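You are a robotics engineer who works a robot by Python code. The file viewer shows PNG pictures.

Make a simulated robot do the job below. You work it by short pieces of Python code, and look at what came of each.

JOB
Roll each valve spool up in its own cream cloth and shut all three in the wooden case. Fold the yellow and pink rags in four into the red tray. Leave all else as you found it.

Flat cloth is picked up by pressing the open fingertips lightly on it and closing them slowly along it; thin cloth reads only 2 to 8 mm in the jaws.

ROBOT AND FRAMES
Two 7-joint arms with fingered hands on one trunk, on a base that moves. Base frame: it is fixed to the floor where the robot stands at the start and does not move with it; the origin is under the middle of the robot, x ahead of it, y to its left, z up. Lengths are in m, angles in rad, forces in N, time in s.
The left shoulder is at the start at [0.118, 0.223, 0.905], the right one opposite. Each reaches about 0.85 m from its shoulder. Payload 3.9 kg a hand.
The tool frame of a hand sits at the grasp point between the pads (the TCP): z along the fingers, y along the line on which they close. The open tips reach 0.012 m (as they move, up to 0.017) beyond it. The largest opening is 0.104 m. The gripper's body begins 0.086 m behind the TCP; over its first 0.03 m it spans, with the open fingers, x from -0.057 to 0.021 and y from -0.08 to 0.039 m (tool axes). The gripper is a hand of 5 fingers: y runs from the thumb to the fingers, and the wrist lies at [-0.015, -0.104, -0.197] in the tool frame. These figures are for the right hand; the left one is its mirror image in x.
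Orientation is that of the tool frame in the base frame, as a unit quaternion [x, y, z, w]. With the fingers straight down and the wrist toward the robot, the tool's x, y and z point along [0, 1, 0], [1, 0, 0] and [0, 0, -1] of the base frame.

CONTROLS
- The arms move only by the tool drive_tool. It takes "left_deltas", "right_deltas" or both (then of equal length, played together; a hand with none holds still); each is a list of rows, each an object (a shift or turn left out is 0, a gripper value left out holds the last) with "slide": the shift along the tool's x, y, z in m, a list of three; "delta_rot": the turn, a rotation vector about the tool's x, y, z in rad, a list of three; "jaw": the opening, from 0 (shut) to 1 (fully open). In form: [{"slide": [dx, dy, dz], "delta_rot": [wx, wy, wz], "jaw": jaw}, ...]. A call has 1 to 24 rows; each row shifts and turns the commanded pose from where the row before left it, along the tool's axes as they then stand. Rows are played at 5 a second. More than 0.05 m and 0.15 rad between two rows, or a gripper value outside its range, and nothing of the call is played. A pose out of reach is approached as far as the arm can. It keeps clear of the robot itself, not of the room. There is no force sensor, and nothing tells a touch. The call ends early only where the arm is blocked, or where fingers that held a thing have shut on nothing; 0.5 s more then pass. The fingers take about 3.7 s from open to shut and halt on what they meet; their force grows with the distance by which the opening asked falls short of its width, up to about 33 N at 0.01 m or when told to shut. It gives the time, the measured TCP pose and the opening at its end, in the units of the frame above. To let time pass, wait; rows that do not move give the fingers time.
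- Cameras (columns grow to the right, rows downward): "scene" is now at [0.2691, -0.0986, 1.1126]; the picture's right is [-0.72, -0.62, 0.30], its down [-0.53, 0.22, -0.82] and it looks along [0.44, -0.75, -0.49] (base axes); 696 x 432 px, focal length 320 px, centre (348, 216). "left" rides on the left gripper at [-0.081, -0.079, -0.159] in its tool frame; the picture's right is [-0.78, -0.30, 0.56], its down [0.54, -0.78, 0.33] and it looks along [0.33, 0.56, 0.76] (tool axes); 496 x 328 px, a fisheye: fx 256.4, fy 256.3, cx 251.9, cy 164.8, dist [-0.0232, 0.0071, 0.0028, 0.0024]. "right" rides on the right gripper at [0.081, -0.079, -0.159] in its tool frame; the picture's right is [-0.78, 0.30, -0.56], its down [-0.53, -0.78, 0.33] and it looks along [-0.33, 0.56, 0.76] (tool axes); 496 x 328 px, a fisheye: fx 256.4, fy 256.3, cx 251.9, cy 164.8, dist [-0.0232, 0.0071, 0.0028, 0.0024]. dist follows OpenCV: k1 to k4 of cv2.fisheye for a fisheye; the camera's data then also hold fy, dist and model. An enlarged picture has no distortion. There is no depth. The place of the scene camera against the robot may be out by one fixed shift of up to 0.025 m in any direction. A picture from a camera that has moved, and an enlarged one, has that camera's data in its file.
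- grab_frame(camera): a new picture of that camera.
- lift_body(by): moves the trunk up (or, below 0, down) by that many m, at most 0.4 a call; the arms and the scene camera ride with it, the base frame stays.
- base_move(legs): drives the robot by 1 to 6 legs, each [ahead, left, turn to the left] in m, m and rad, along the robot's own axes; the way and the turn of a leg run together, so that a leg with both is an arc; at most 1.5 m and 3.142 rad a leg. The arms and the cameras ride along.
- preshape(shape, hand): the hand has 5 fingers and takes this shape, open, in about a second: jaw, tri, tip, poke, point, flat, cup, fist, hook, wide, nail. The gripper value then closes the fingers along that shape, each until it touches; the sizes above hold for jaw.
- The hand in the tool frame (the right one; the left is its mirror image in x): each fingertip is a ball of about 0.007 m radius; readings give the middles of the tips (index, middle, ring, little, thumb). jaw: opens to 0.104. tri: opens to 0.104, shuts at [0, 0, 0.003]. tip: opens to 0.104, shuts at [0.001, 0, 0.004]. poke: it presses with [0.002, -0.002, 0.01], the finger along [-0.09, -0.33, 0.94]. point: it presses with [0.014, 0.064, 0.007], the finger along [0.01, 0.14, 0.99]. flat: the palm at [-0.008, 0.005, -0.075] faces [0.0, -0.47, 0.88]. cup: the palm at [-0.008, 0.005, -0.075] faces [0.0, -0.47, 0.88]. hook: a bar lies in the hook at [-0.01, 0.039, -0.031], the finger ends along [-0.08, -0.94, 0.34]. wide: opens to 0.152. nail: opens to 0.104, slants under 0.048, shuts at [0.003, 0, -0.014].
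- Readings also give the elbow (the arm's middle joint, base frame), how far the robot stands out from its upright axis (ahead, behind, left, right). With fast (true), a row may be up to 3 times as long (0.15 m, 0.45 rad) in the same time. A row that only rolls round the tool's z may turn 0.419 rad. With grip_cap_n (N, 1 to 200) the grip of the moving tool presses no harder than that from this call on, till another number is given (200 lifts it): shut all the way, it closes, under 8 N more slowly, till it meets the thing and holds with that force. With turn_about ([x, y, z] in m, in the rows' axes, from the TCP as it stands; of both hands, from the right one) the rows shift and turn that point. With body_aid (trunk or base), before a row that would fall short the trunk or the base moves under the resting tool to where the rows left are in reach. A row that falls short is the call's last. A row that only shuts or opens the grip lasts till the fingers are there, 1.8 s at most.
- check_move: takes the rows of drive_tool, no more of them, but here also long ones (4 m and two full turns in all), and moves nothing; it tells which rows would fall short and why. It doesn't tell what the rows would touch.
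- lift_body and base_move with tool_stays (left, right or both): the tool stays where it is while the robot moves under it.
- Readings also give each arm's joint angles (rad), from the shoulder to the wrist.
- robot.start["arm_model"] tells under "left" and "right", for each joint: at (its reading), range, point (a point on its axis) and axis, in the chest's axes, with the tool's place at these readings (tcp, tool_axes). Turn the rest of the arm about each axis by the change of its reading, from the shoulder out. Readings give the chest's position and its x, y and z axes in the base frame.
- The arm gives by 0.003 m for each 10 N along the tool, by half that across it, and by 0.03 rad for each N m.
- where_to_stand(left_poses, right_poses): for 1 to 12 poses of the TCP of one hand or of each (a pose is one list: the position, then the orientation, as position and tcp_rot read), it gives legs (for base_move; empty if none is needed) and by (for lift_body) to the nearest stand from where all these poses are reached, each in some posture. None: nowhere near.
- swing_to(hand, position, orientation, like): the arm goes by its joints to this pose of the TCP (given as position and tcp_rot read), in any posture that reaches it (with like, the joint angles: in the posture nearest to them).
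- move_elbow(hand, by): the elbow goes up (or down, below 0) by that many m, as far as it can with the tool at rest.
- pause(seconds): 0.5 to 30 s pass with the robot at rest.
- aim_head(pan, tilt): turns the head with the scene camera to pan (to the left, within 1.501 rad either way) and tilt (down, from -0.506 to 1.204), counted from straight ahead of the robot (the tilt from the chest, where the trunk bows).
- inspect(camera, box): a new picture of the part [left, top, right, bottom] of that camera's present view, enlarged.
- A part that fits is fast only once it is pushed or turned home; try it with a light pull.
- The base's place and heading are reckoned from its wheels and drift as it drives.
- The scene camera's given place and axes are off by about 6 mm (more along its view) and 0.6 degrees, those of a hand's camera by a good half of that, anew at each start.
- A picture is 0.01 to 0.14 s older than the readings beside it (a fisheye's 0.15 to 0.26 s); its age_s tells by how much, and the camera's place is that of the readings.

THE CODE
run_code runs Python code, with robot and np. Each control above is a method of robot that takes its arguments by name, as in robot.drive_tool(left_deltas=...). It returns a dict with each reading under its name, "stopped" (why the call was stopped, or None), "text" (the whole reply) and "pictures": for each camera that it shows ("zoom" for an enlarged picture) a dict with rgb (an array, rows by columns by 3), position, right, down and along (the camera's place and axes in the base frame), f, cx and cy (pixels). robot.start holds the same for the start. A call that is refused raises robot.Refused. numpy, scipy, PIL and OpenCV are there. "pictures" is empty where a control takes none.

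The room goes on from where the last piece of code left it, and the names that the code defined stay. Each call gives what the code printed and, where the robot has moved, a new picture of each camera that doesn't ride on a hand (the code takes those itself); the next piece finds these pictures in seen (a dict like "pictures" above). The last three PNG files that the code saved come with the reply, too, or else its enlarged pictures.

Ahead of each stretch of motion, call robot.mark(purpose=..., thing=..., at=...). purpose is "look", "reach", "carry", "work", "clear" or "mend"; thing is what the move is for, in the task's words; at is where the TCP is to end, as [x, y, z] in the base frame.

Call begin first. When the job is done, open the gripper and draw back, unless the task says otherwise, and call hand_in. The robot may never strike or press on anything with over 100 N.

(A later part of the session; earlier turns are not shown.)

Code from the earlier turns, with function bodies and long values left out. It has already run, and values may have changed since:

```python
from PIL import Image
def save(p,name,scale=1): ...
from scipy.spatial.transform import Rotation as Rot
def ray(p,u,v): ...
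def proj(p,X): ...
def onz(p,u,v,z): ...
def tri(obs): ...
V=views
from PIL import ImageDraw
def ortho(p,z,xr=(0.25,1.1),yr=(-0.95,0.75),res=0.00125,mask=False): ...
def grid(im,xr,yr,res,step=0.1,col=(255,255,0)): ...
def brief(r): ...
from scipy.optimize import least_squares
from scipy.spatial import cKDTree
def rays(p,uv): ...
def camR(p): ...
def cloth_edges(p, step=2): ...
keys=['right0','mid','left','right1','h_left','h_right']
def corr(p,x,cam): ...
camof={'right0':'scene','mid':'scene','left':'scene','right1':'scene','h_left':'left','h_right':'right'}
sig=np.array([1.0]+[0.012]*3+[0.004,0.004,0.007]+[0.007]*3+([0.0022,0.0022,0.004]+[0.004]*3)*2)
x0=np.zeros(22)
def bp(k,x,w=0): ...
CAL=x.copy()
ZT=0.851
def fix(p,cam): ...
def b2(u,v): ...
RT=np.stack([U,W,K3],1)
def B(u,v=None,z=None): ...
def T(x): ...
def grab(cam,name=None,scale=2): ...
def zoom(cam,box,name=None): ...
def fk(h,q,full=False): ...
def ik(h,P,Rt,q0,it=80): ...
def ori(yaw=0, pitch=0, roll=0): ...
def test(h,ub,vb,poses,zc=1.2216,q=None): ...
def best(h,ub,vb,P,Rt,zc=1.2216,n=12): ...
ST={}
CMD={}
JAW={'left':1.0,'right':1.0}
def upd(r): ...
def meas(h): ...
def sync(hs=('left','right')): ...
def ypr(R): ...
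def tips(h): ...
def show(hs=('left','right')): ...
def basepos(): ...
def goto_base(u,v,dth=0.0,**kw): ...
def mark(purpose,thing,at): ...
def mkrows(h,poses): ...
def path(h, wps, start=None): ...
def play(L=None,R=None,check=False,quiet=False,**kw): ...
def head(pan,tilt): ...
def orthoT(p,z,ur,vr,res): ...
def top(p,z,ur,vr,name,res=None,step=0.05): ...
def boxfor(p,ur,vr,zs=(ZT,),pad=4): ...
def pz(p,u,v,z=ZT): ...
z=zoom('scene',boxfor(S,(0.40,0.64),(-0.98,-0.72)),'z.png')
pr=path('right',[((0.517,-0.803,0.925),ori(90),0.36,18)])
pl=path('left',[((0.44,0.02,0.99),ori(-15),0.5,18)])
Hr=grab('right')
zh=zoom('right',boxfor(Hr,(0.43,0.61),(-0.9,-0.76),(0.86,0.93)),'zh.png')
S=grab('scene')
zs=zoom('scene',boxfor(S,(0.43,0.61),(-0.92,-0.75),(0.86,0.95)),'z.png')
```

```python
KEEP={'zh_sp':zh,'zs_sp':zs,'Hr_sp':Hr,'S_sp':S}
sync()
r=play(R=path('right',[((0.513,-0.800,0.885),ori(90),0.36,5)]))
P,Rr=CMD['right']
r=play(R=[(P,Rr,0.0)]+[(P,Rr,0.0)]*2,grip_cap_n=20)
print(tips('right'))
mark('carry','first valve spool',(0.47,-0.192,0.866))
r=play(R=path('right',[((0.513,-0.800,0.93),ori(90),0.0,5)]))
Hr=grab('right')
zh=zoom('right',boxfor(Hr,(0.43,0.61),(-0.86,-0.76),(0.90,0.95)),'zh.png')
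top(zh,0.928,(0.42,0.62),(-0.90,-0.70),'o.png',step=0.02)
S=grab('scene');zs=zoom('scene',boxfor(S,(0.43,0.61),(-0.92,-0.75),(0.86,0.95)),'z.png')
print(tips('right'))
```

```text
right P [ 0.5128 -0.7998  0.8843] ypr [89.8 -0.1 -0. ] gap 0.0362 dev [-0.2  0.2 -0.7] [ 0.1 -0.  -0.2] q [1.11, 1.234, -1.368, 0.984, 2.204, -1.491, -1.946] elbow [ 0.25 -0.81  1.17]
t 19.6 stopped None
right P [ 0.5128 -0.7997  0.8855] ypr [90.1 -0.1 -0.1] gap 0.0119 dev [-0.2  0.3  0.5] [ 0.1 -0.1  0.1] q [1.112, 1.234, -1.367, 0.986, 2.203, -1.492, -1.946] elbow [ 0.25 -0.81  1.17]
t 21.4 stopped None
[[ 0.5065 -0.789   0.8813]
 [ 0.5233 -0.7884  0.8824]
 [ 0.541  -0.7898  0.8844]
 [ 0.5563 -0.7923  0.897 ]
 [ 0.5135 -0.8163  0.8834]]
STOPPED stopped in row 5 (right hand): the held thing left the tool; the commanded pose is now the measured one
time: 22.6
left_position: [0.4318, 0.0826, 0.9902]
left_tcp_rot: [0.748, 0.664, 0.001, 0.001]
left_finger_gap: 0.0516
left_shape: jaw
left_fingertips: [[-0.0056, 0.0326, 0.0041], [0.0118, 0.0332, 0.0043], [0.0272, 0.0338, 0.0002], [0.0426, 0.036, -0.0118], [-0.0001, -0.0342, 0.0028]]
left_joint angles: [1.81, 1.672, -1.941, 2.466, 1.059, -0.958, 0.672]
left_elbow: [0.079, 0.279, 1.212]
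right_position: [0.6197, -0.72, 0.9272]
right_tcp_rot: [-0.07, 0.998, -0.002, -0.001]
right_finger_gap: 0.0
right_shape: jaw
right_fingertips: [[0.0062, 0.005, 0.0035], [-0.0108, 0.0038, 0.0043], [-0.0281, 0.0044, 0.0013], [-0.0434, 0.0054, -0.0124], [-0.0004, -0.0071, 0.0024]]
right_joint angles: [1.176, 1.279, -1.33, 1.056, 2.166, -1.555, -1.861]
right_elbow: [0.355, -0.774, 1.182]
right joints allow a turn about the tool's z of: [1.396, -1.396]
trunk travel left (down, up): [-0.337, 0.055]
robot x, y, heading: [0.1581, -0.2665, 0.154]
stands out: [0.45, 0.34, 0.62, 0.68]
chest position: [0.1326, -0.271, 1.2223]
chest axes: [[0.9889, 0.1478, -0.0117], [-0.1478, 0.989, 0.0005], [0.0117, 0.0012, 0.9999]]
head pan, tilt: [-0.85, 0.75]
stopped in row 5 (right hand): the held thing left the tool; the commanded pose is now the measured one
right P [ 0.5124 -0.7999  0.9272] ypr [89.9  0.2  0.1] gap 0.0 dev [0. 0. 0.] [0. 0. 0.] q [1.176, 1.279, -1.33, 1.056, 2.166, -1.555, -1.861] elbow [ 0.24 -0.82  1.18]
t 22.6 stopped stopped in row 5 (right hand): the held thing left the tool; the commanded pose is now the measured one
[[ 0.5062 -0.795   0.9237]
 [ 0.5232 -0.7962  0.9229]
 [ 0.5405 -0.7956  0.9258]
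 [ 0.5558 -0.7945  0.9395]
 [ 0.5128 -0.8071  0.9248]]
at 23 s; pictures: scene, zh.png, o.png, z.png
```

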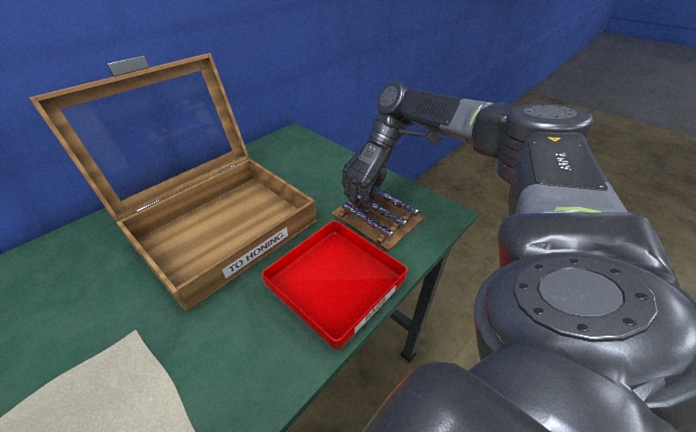

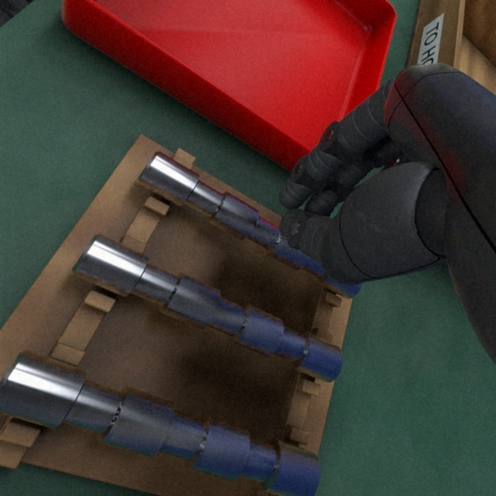

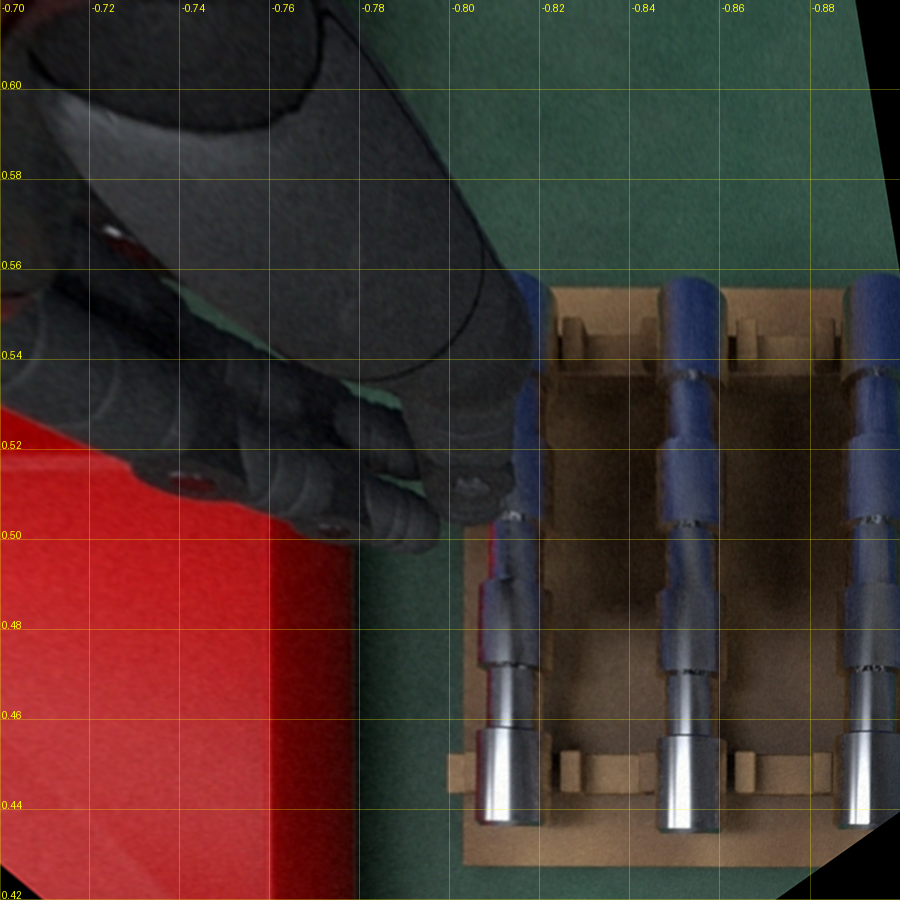

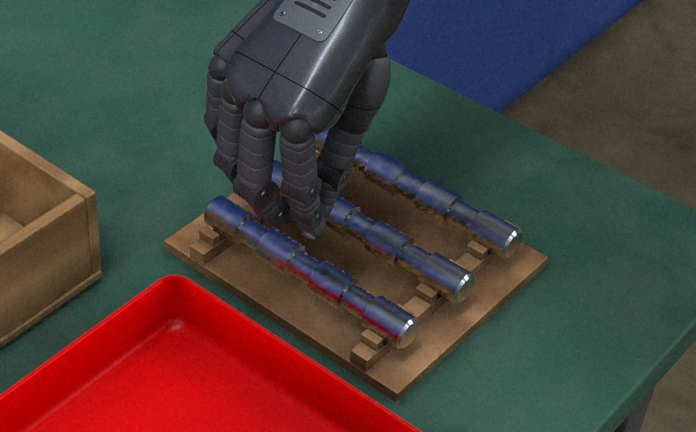

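```python
KEEP['zh_sp2']=zh;KEEP['zs_sp2']=zs
def overlay(p,pts,name,rad=0.007,scale=2,extra=None):
    I=Image.fromarray(p['rgb']).resize((p['rgb'].shape[1]*scale,p['rgb'].shape[0]*scale),Image.LANCZOS)
    I=Image.fromarray((255*(np.array(I)/255.)**0.7).astype(np.uint8)); d=ImageDraw.Draw(I)
    for q,col in ((p,(255,255,0)),)+(((extra,(0,255,255)),) if extra is not None else ()):
        for X in pts:
            Xb=B(X); uv=(proj(q,Xb)[0]+0.5)*scale; rr=q['f']*rad/np.dot(Xb-q['position'],q['along'])*scale
            if np.isfinite(uv).all(): d.ellipse([uv[0]-rr,uv[1]-rr,uv[0]+rr,uv[1]+rr],outline=col)
    I.save(name)
def tipzoom(cam,h,name,pad=12):
    p=grab(cam); uv=proj(p,tips(h)@RT.T)
    z=zoom(cam,[uv[:,0].min()-pad,uv[:,1].min()-pad,uv[:,0].max()+pad,uv[:,1].max()+pad]); overlay(z,tips(h),name,extra=z['raw']); return z
za=tipzoom('right','right','a.png',22); zb=tipzoom('left','left','b.png',22); zc=tipzoom('scene','right','c.png',14)
```

```text
at 23 s; pictures: a.png, b.png, c.png
```

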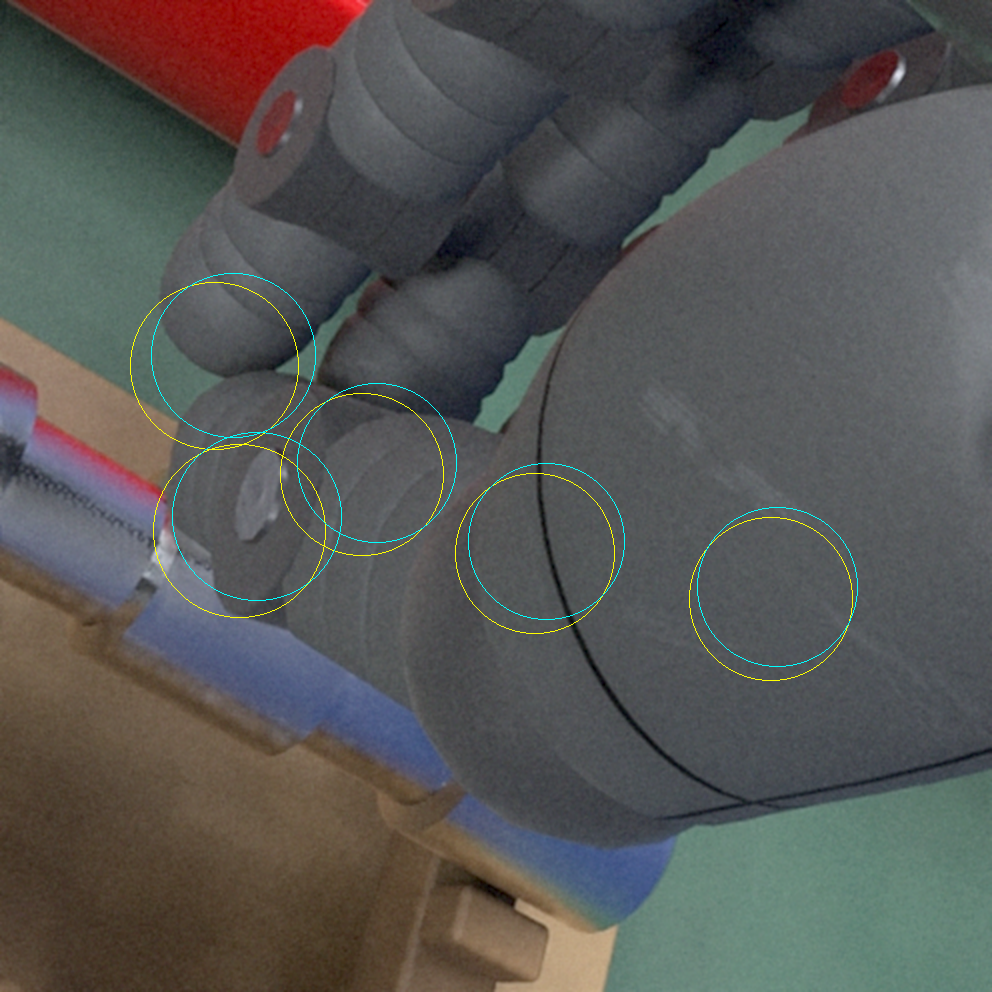

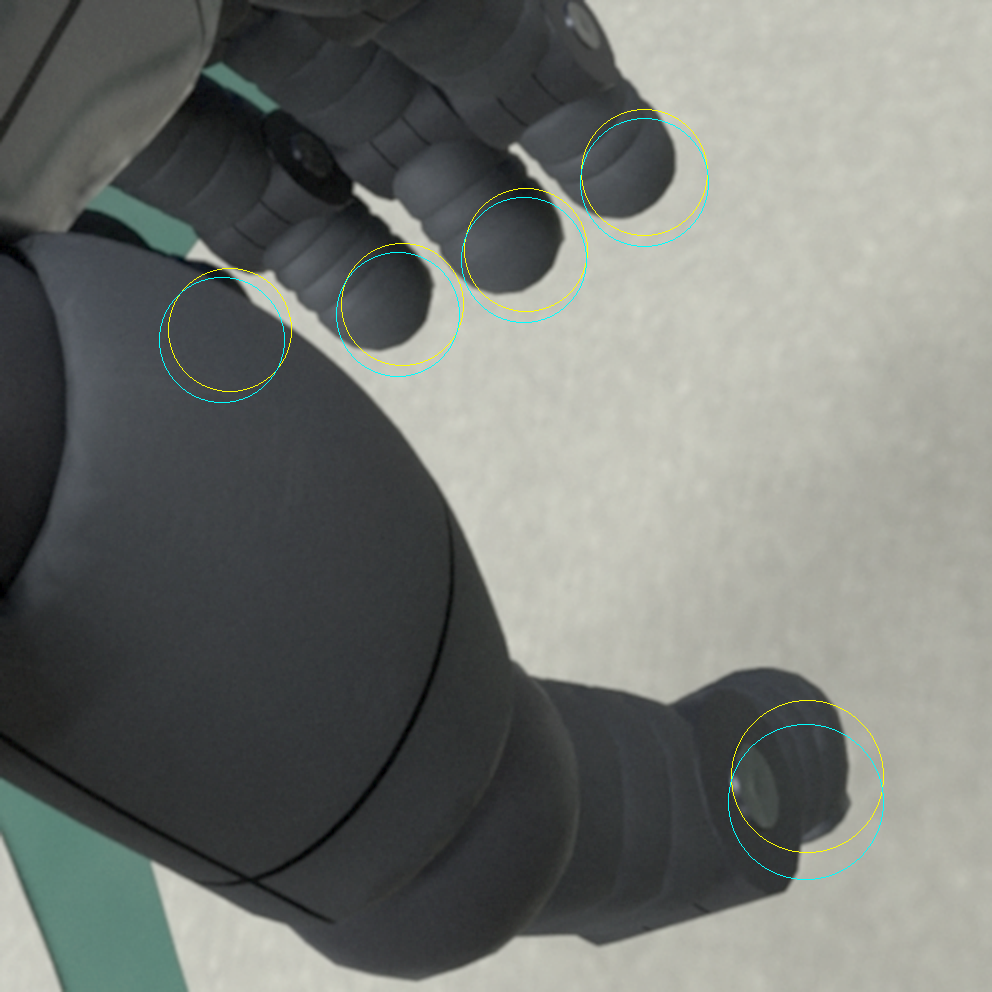

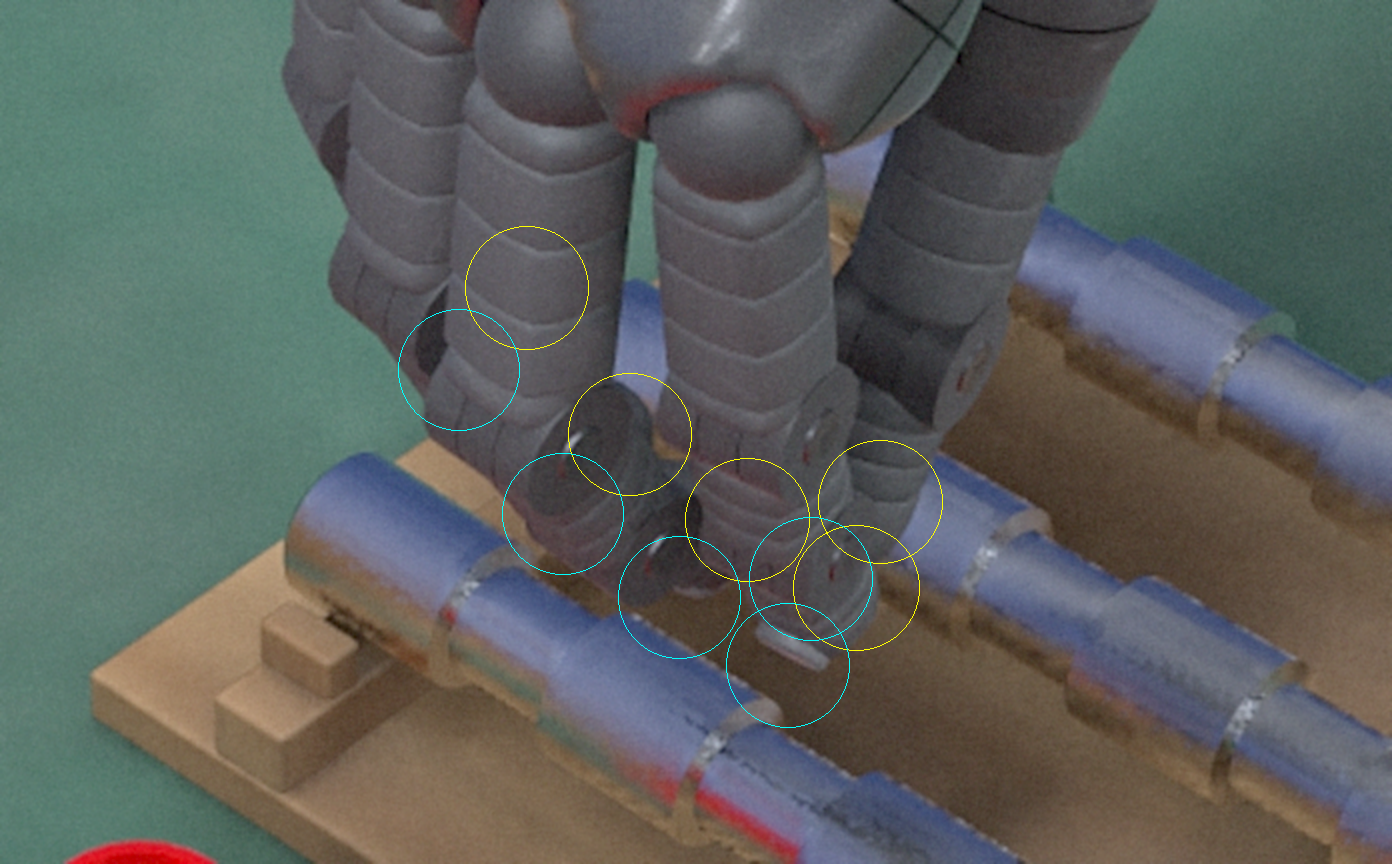

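```python
mark('mend','first valve spool',(0.514,-0.802,0.874))
JAW['right']=0.0
r=play(R=path('right',[((0.514,-0.802,0.915),ori(90),0.36,4),((0.514,-0.802,0.905),ori(90),0.36,3),((0.514,-0.802,0.874),ori(90),0.36,5)]))
print(tips('right'))
Hr=grab('right')
zh=zoom('right',boxfor(Hr,(0.43,0.61),(-0.86,-0.76),(0.86,0.89)),'zh.png');KEEP['zh_sp3']=zh
S=grab('scene');zs=zoom('scene',boxfor(S,(0.45,0.58),(-0.85,-0.77),(0.86,0.90)),'z.png')
```

```text
right P [ 0.5145 -0.8016  0.8736] ypr [89.9  0.2  0.1] gap 0.0383 dev [ 0.5  0.4 -0.4] [-0.2  0.1 -0.1] q [1.072, 1.208, -1.33, 0.949, 2.183, -1.492, -1.962] elbow [ 0.26 -0.81  1.16]
t 25.6 stopped None
[[ 0.5087 -0.7747  0.8693]
 [ 0.5258 -0.7749  0.8695]
 [ 0.5416 -0.7756  0.8739]
 [ 0.5569 -0.7732  0.8857]
 [ 0.5138 -0.829   0.8701]]
at 26 s; pictures: scene, zh.png, z.png
```

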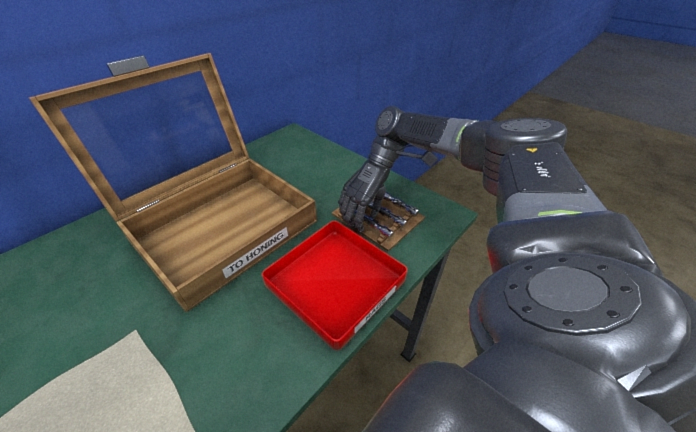

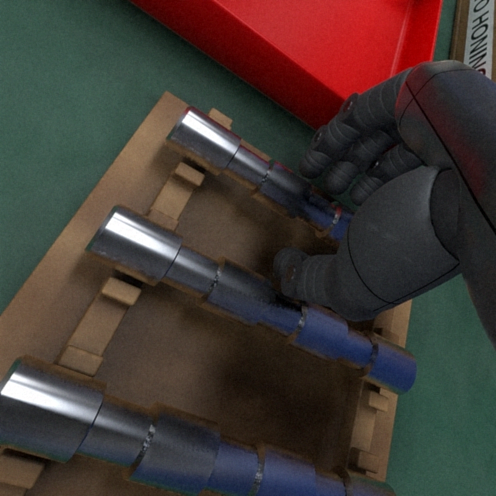

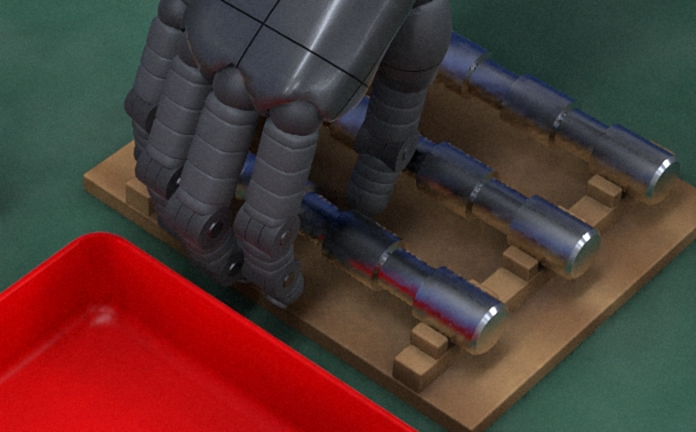

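```python
P,Rr=CMD['right']
r=play(R=[(P,Rr,0.0)]*3,grip_cap_n=25)
print(tips('right'))
mark('carry','first valve spool',(0.47,-0.192,0.866))
r=play(R=path('right',[((0.514,-0.802,0.93),ori(90),0.0,6)]))
print(tips('right'))
Hr=grab('right')
zh=zoom('right',boxfor(Hr,(0.43,0.61),(-0.84,-0.76),(0.91,0.95)),'zh.png')
top(zh,0.932,(0.42,0.62),(-0.90,-0.70),'o.png',step=0.02)
S=grab('scene');zs=zoom('scene',boxfor(S,(0.43,0.61),(-0.92,-0.75),(0.86,0.95)),'z.png')
```

```text
right P [ 0.5144 -0.8018  0.8728] ypr [90.2  0.2  0.1] gap 0.0061 dev [ 0.4  0.2 -1.2] [-0.2  0.1  0.2] q [1.07, 1.208, -1.33, 0.948, 2.182, -1.492, -1.965] elbow [ 0.26 -0.81  1.16]
t 27.9 stopped None
[[ 0.5106 -0.796   0.87  ]
 [ 0.5255 -0.8001  0.8729]
 [ 0.542  -0.7949  0.8738]
 [ 0.558  -0.7932  0.8845]
 [ 0.5131 -0.8066  0.8724]]
right P [ 0.5145 -0.8025  0.9295] ypr [89.9  0.2  0.2] gap 0.0023 dev [ 0.5 -0.5 -0.5] [-0.2  0.2 -0.1] q [1.154, 1.269, -1.279, 1.037, 2.145, -1.578, -1.857] elbow [ 0.24 -0.82  1.18]
t 29.5 stopped None
[[ 0.5097 -0.7975  0.927 ]
 [ 0.5251 -0.8023  0.9298]
 [ 0.5414 -0.7968  0.9304]
 [ 0.5576 -0.7949  0.9423]
 [ 0.5145 -0.8074  0.9285]]
at 30 s; pictures: scene, zh.png, o.png, z.png
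```

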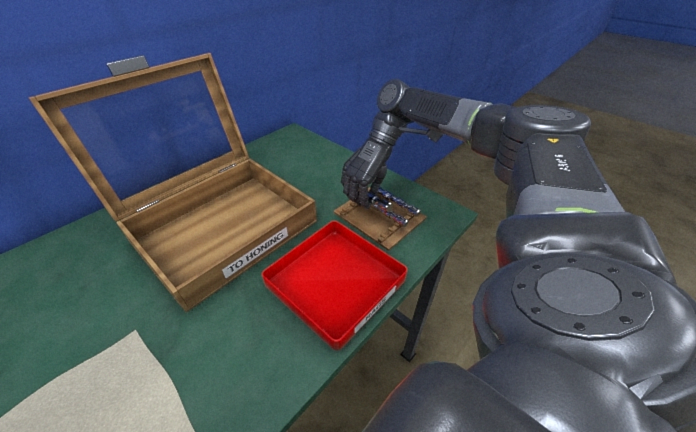

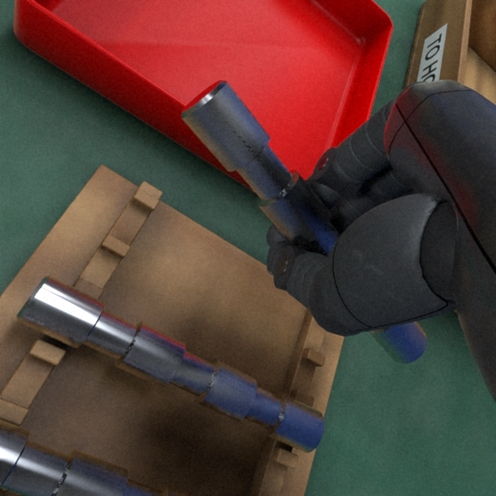

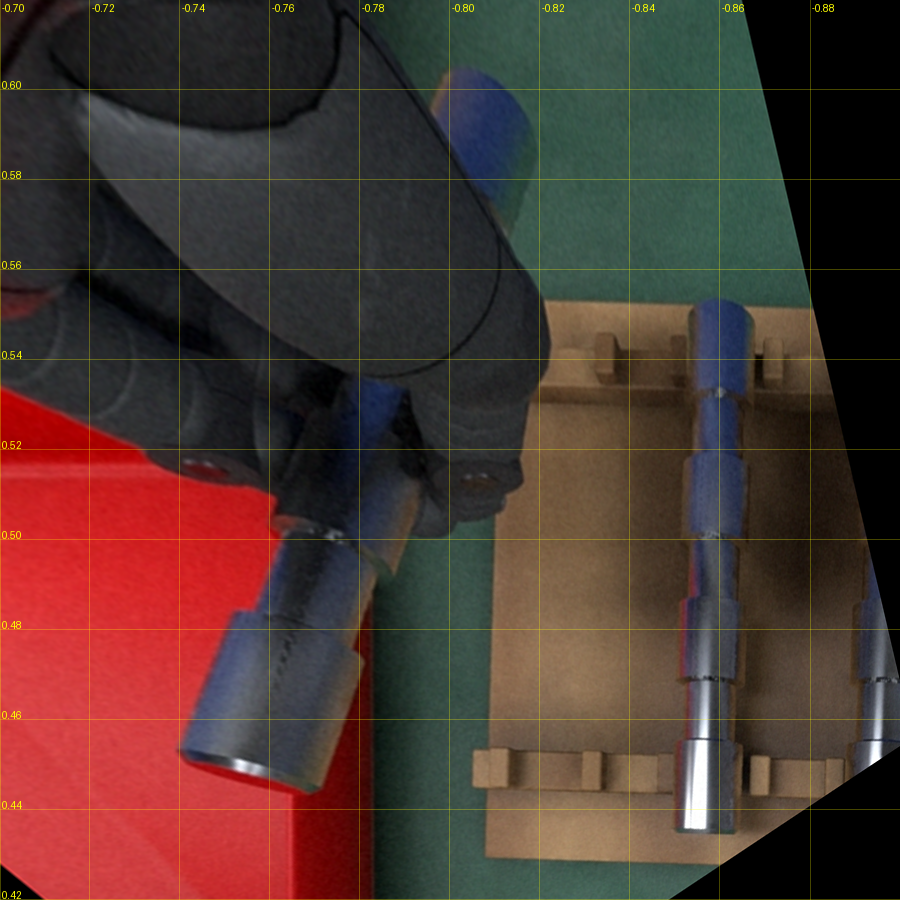

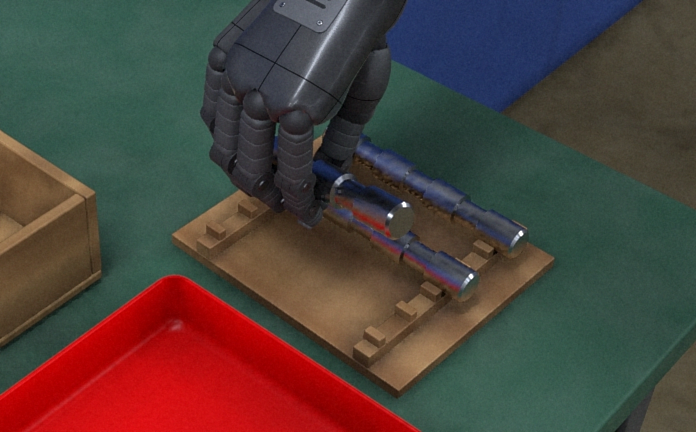

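```python
Xn,e=tri([(zs,400,218),(zh,204,101)]);Xn=T(Xn);print(Xn,e)
X2,e=tri([(zs,343,192),(zh,283,194)]);print(T(X2),e)
o,d=ray(zh,409,347);o=T(o);d=T(d)
for L in (0.15,):
    b=np.dot(d,o-Xn);c=np.dot(o-Xn,o-Xn)-L*L;t=-b+np.sqrt(b*b-c);Xf=o+t*d;print(Xf)
P,Rr=meas('right');print('tool frame',Rr.T@(Xn-P),Rr.T@(Xf-P))
KEEP['zh_sp4']=zh
Hl=grab('left','hl.png');KEEP['Hl1']=Hl
```

```text
[ 0.4477 -0.7845  0.9686] [0.0019, 0.0019]
[ 0.4908 -0.7916  0.957 ] [0.0002, 0.0002]
[ 0.5913 -0.8106  0.934 ]
tool frame [ 0.067   0.0178 -0.0389] [-0.0768 -0.008  -0.0048]
at 30 s; pictures: hl.png
```

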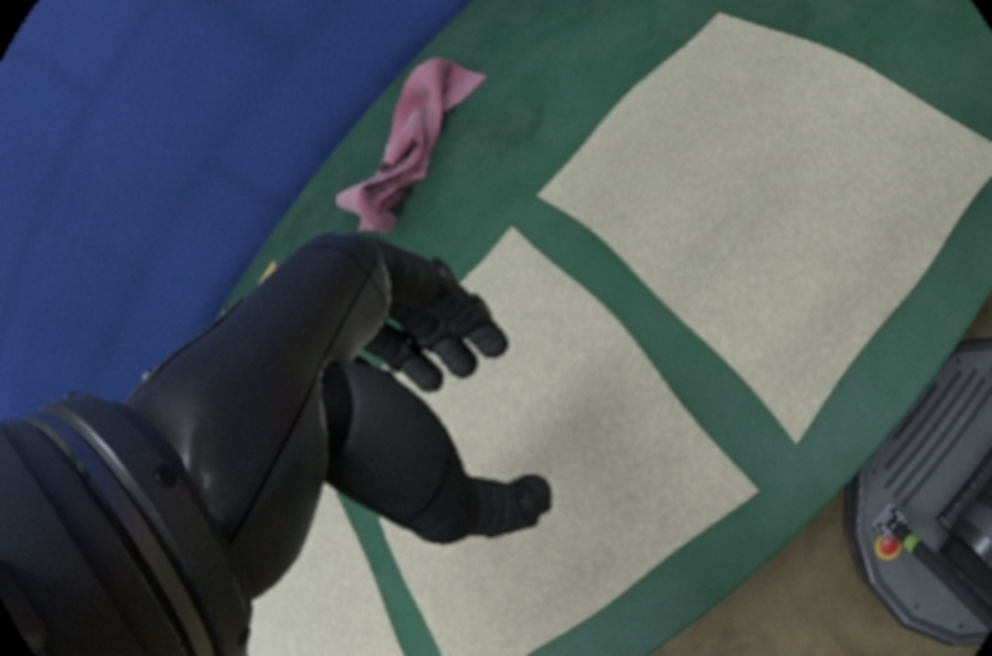

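```python
head(0.15,0.95)
S=grab('scene');KEEP['S_c1']=S
top(S,ZT,(0.32,0.72),(-0.40,0.05),'o.png',step=0.02)
top(Hl,ZT,(0.32,0.72),(-0.40,0.05),'o2.png',step=0.02)
```

```text
at 31 s; pictures: scene, o.png, o2.png
```

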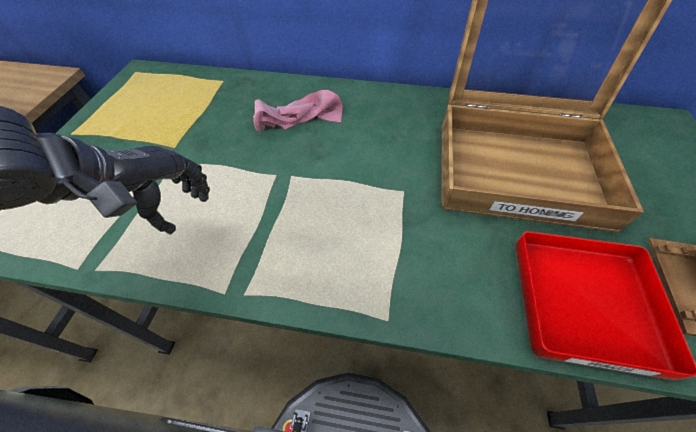

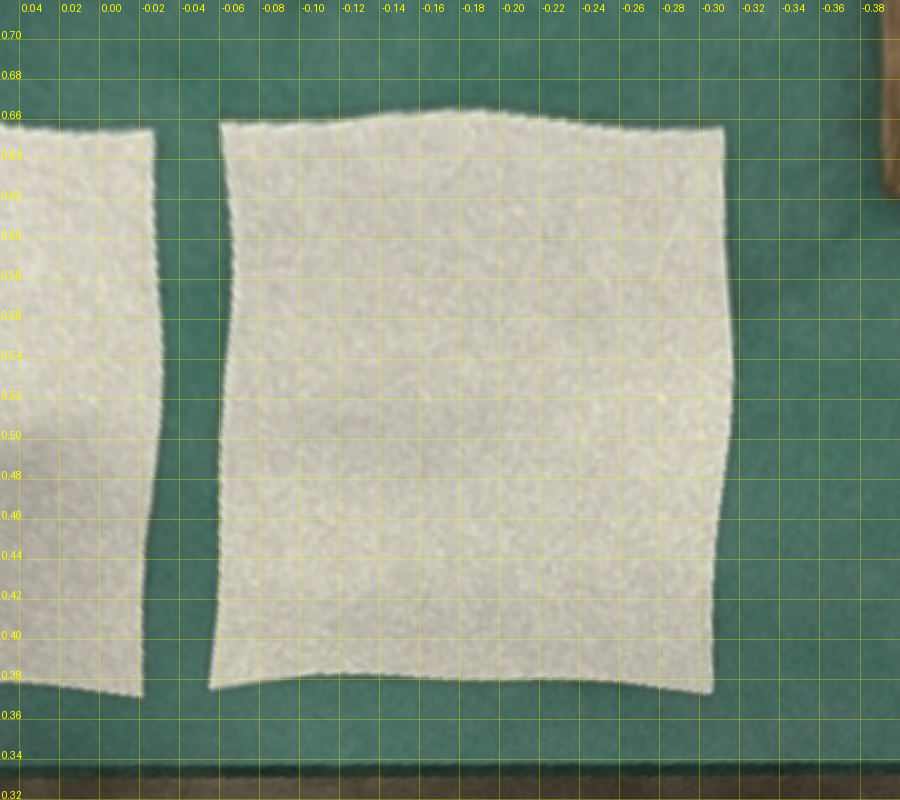

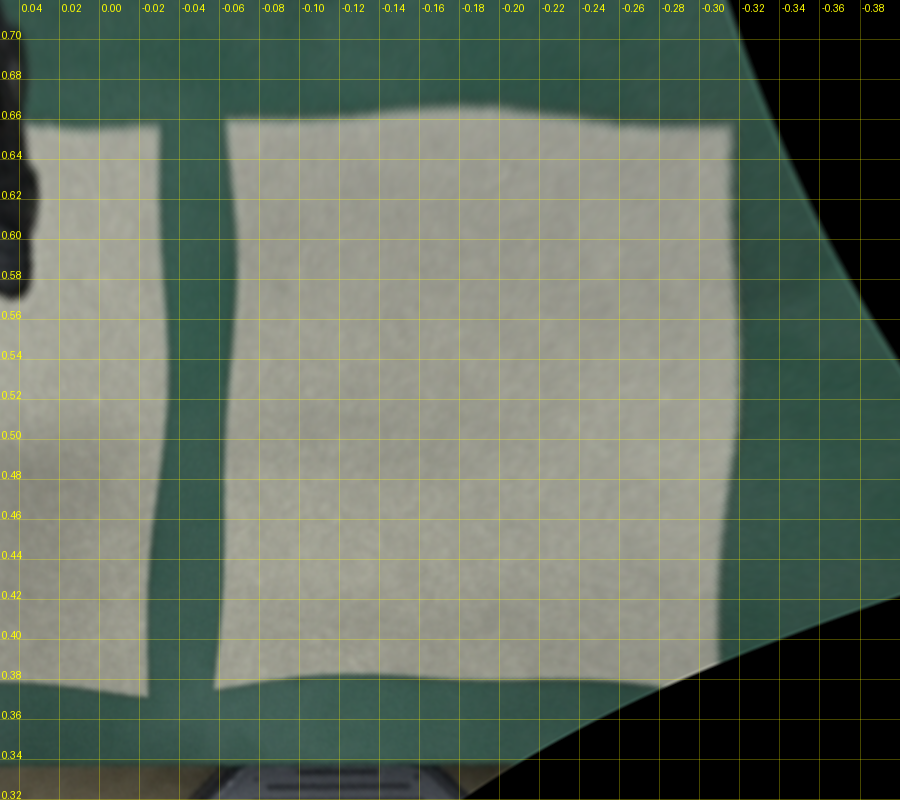

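```python
mark('carry','first valve spool onto its cream cloth',(0.488,-0.182,0.866))
pr=path('right',[((0.505,-0.72,0.965),ori(76),0.0,5),((0.49,-0.30,0.955),ori(18,0,-4),0.0,12),((0.488,-0.182,0.89),ori(5,0,-5),0.0,7)])
r=play(R=pr)
print(tips('right'))
Hr=grab('right','hr.png');KEEP['Hr_c1']=Hr
Hl=grab('left');S=grab('scene')
zs=zoom('scene',boxfor(S,(0.42,0.56),(-0.30,-0.08),(0.85,0.93)),'z.png')
zl=zoom('left',boxfor(Hl,(0.42,0.56),(-0.30,-0.08),(0.85,0.93)),'zl.png')
```

```text
right P [ 0.4883 -0.1819  0.8891] ypr [ 4.9  0.1 -4.9] gap 0.0 dev [ 0.3  0.1 -0.9] [ 0.1  0.1 -0.1] q [1.073, 0.014, -1.555, 1.794, 0.422, -1.787, 1.529] elbow [ 0.42 -0.49  1.06]
t 37.0 stopped None
[[ 0.4905 -0.176   0.886 ]
 [ 0.4882 -0.1919  0.8883]
 [ 0.4937 -0.2084  0.8934]
 [ 0.4917 -0.2245  0.9056]
 [ 0.4826 -0.1831  0.8872]]
at 37 s; pictures: scene, hr.png, z.png, zl.png
```

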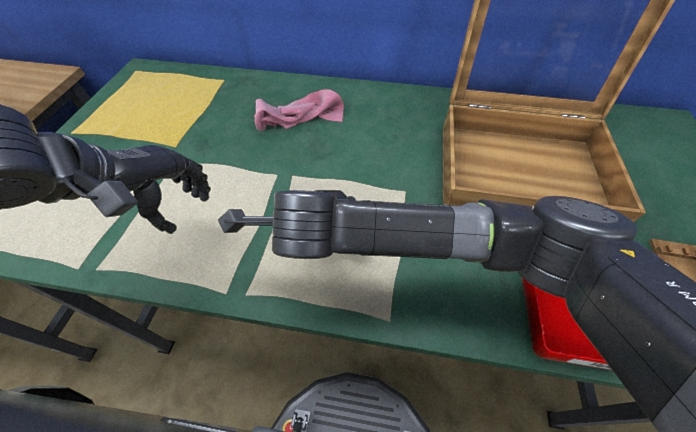

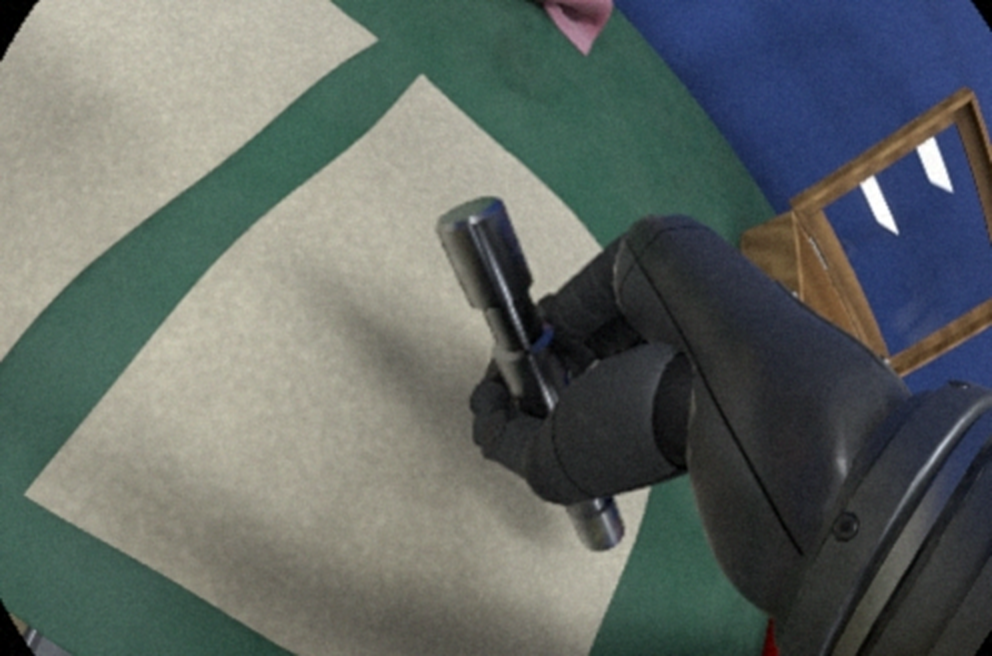

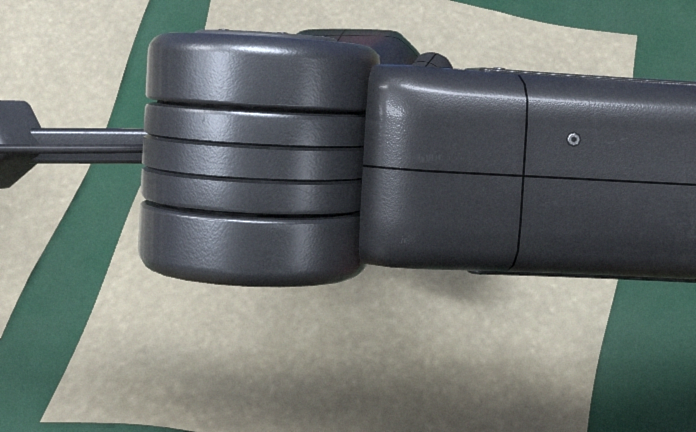

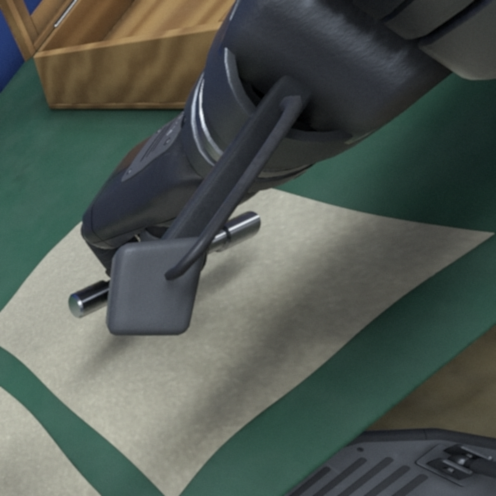

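```python
BAV=[(V[k],camof[k],0) for k in keys]+[(KEEP['Hl1']['raw'],'left',1),(KEEP['S_c1']['raw'],'scene',1),(KEEP['Hr_c1']['raw'],'right',1)]
def runBA(BAV,x_init):
    n=len(BAV); RYs=[]
    for p,c,e in BAV:
        P_,N_=cloth_edges(p,3); RYs.append((rays(p,P_),rays(p,P_+N_[:,::-1]*np.array([-1,1]))))
    ne=max(e for _,_,e in BAV)
    sg=np.r_[sig,[0.005,0.005,0.005]*ne,[0.0006,0.0006,0.0006,0.0012,0.0012,0.0012]*n]; xx0=np.r_[x0,np.zeros(3*ne+6*n)]
    x=xx0.copy(); x[:22]=x_init[:22]
    def bp(i,x,w=0):
        p,c,e=BAV[i]; pos,R=corr(p,x,c); o=22+3*ne+6*i
        pos=pos+x[o:o+3]; R=R@Rot.from_rotvec(x[o+3:o+6]).as_matrix()
        d=RYs[i][w]@R.T; Q=(pos+d*((x[0]-pos[2])/d[:,2])[:,None])[:,:2]
        if e<ne:
            dx,dy,a=x[22+3*e:25+3*e]; Q=Q@np.array([[np.cos(a),np.sin(a)],[-np.sin(a),np.cos(a)]])+[dx,dy]
        return Q
    for it in range(4):
        Pp=[bp(i,x) for i in range(n)]; Nn=[]
        for i in range(n):
            t=bp(i,x,1)-Pp[i]; t/=np.linalg.norm(t,axis=1)[:,None]; Nn.append(np.stack([-t[:,1],t[:,0]],1))
        M=[]
        for a in range(n):
            for b in range(a+1,n):
                d,j=cKDTree(Pp[b]).query(Pp[a]); ok=(d<(0.012 if it<2 else 0.005))&((Nn[a]*Nn[b][j]).sum(1)>0.93)
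                if ok.sum()>10: M.append((a,b,np.where(ok)[0],j[ok]))
        def res(x):
            Q=[bp(i,x) for i in range(n)]
            return np.concatenate([((Q[a][i]-Q[b][j])*Nn[b][j]).sum(1)/0.003 for a,b,i,j in M]+[(x-xx0)/sg])
        sol=least_squares(res,x,x_scale=0.01,max_nfev=6); x=sol.x
    sd=np.sqrt(np.diag(np.linalg.inv(sol.jac.T@sol.jac)))
    print('z',x[0],sd[0],'rms',np.sqrt(np.mean(sol.fun[:-len(x)]**2))*0.003); print(x[:22+3*ne]); print(sd[:22])
    return x
xb=runBA(BAV,CAL)
```

```text
z 0.8523741862378135 0.002279436002505243 rms 0.0003264223325786746
[ 0.8524 -0.0007 -0.0007 -0.0076  0.0006  0.0041  0.0033  0.0022 -0.0107
 -0.0113 -0.0002  0.0004 -0.0041 -0.      0.0043  0.0046  0.0008 -0.0007
  0.0049 -0.0021  0.0036  0.0053 -0.0006  0.0037  0.002 ]
[0.0023 0.0021 0.0017 0.0031 0.0006 0.0022 0.0011 0.0009 0.0014 0.0011
 0.0016 0.0016 0.0024 0.0015 0.0015 0.0015 0.0016 0.0016 0.0025 0.0015
 0.0016 0.0016]
at 37 s; pictures: none, as the robot has not moved
```

```python
CAL=xb[:22].copy(); ZT=0.852
Hr=fix(Hr['raw'],'right'); zl=fix(zl['raw'],'left')
Xa,e=tri([(Hr,235,108),(zl,77,305)]);print(T(Xa),e)
Xb,e=tri([(Hr,302,266),(zl,255,222)]);print(T(Xb),e)
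```

```text
[ 0.5029 -0.118   0.9425] [0.0005, 0.0005]
[ 0.4822 -0.2651  0.8769] [0.0017, 0.0017]
at 37 s; pictures: none, as the robot has not moved
```

```python
r=play(R=path('right',[((0.488,-0.184,0.867),ori(4,0,-6),0.0,5),((0.488,-0.184,0.866),ori(1,0,-2),0.12,5),((0.488,-0.184,0.866),ori(0,0,0),0.25,6)]))
print(tips('right'))
Hr=grab('right','hr.png');Hl=grab('left')
zl=zoom('left',boxfor(Hl,(0.42,0.56),(-0.30,-0.08),(0.85,0.93)),'zl.png')
top(Hr,ZT+0.009,(0.36,0.68),(-0.34,-0.02),'o.png',step=0.02)
```

```text
right P [ 0.4885 -0.1836  0.8661] ypr [ 0.   0.  -0.2] gap 0.0255 dev [0.5 0.4 0.1] [-0.2  0.   0. ] q [1.014, 0.044, -1.566, 1.785, 0.363, -1.737, 1.632] elbow [ 0.41 -0.5   1.05]
t 40.6 stopped None
[[ 0.5081 -0.1768  0.8624]
 [ 0.5087 -0.1948  0.8624]
 [ 0.5077 -0.2107  0.8658]
 [ 0.5104 -0.2266  0.8787]
 [ 0.468  -0.1833  0.8631]]
at 41 s; pictures: scene, hr.png, zl.png, o.png
```

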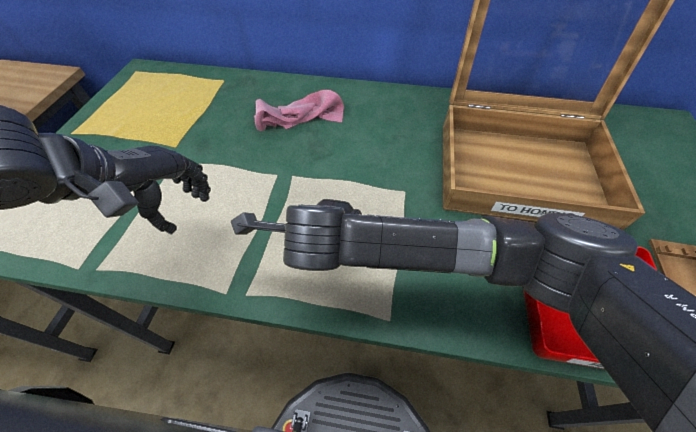

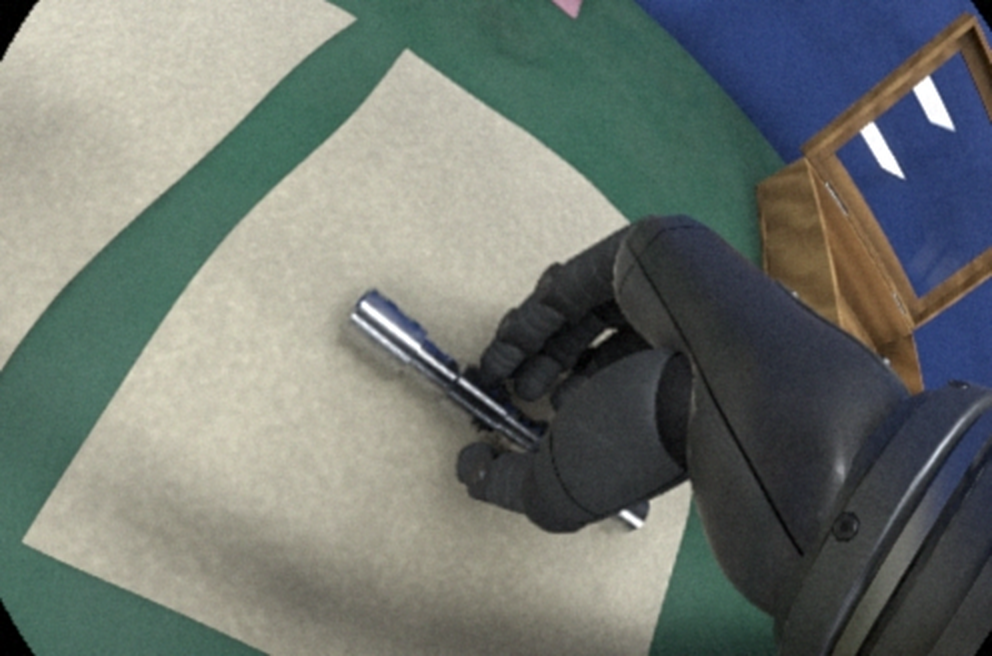

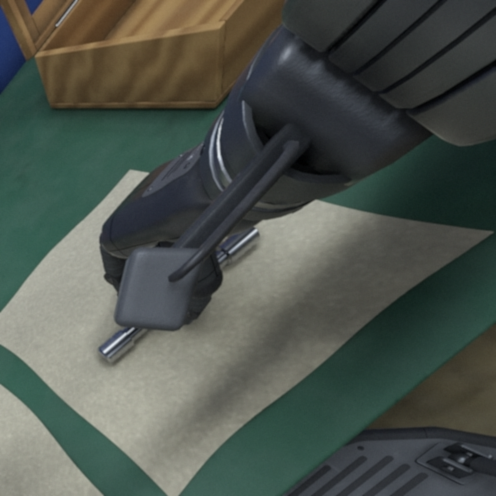

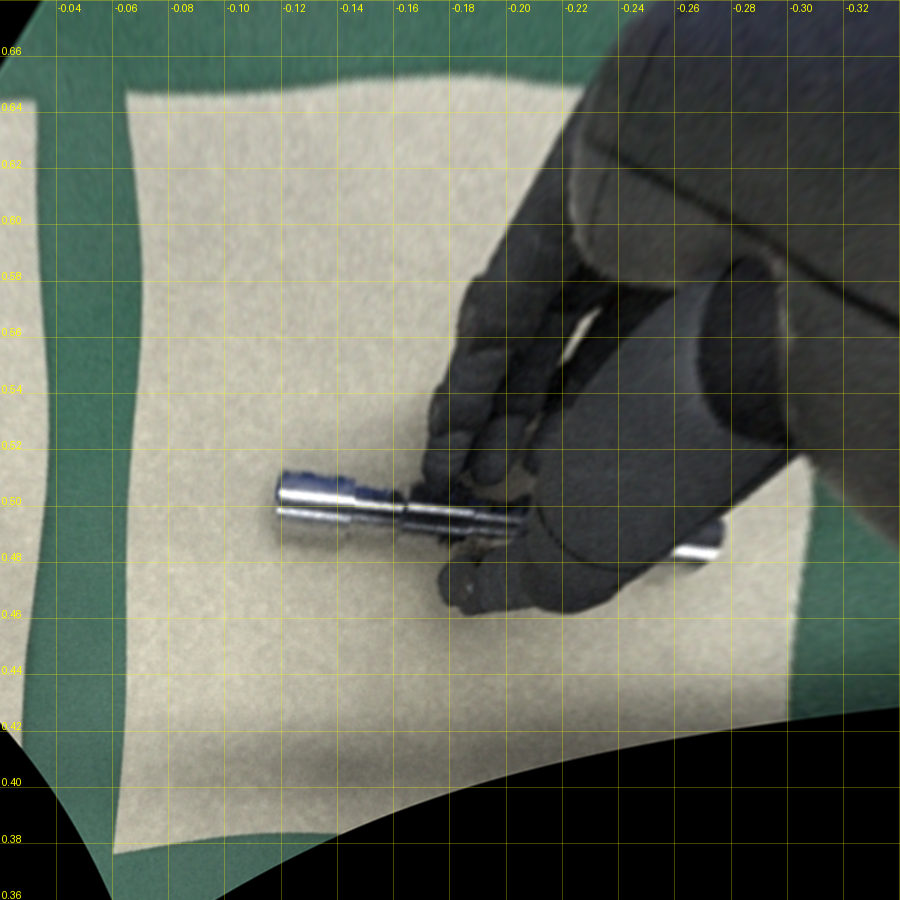

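```python
sync()
mark('reach','near edge of the first cream cloth',(0.411,-0.277,0.860))
pr=path('right',[((0.487,-0.186,0.895),ori(0),0.38,4),((0.425,-0.267,0.897),ori(20),0.38,7),((0.411,-0.277,0.866),ori(22),0.38,5)])
pl=path('left',[((0.435,0.01,0.975),ori(-17),0.38,4),((0.42,-0.075,0.905),ori(-22),0.38,7),((0.415,-0.097,0.866),ori(-22),0.38,5)])
r=play(L=pl,R=pr,check=True)
if 'every row' in r['text']:
    r=play(L=pl,R=pr)
    print(tips('left'),tips('right'),ST['left_fingertips'],ST['right_fingertips'])
    Hr=grab('right','hr.png');Hl=grab('left','hl.png')
```

```text
left rows 16 max step 0.019 rot 0.017
right rows 16 max step 0.020 rot 0.071
left hand would fall short: row 8 (row 8: joint 4 at its end (1 is at the shoulder); short by 0.01 m and 0.0 rad; another posture of the arm reaches the last pose; with body_aid the robot looks for a place from which the rows are in reach)
left fingertips at the last pose, as now bent (base frame): [[0.455, -0.053, 0.863], [0.459, -0.036, 0.863], [0.463, -0.021, 0.867], [0.47, -0.006, 0.879], [0.392, -0.031, 0.864]]
right fingertips at the last pose, as now bent (base frame): [[0.46, -0.201, 0.861], [0.469, -0.216, 0.861], [0.477, -0.23, 0.865], [0.486, -0.243, 0.877], [0.428, -0.227, 0.862]]
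at 41 s; pictures: scene
```

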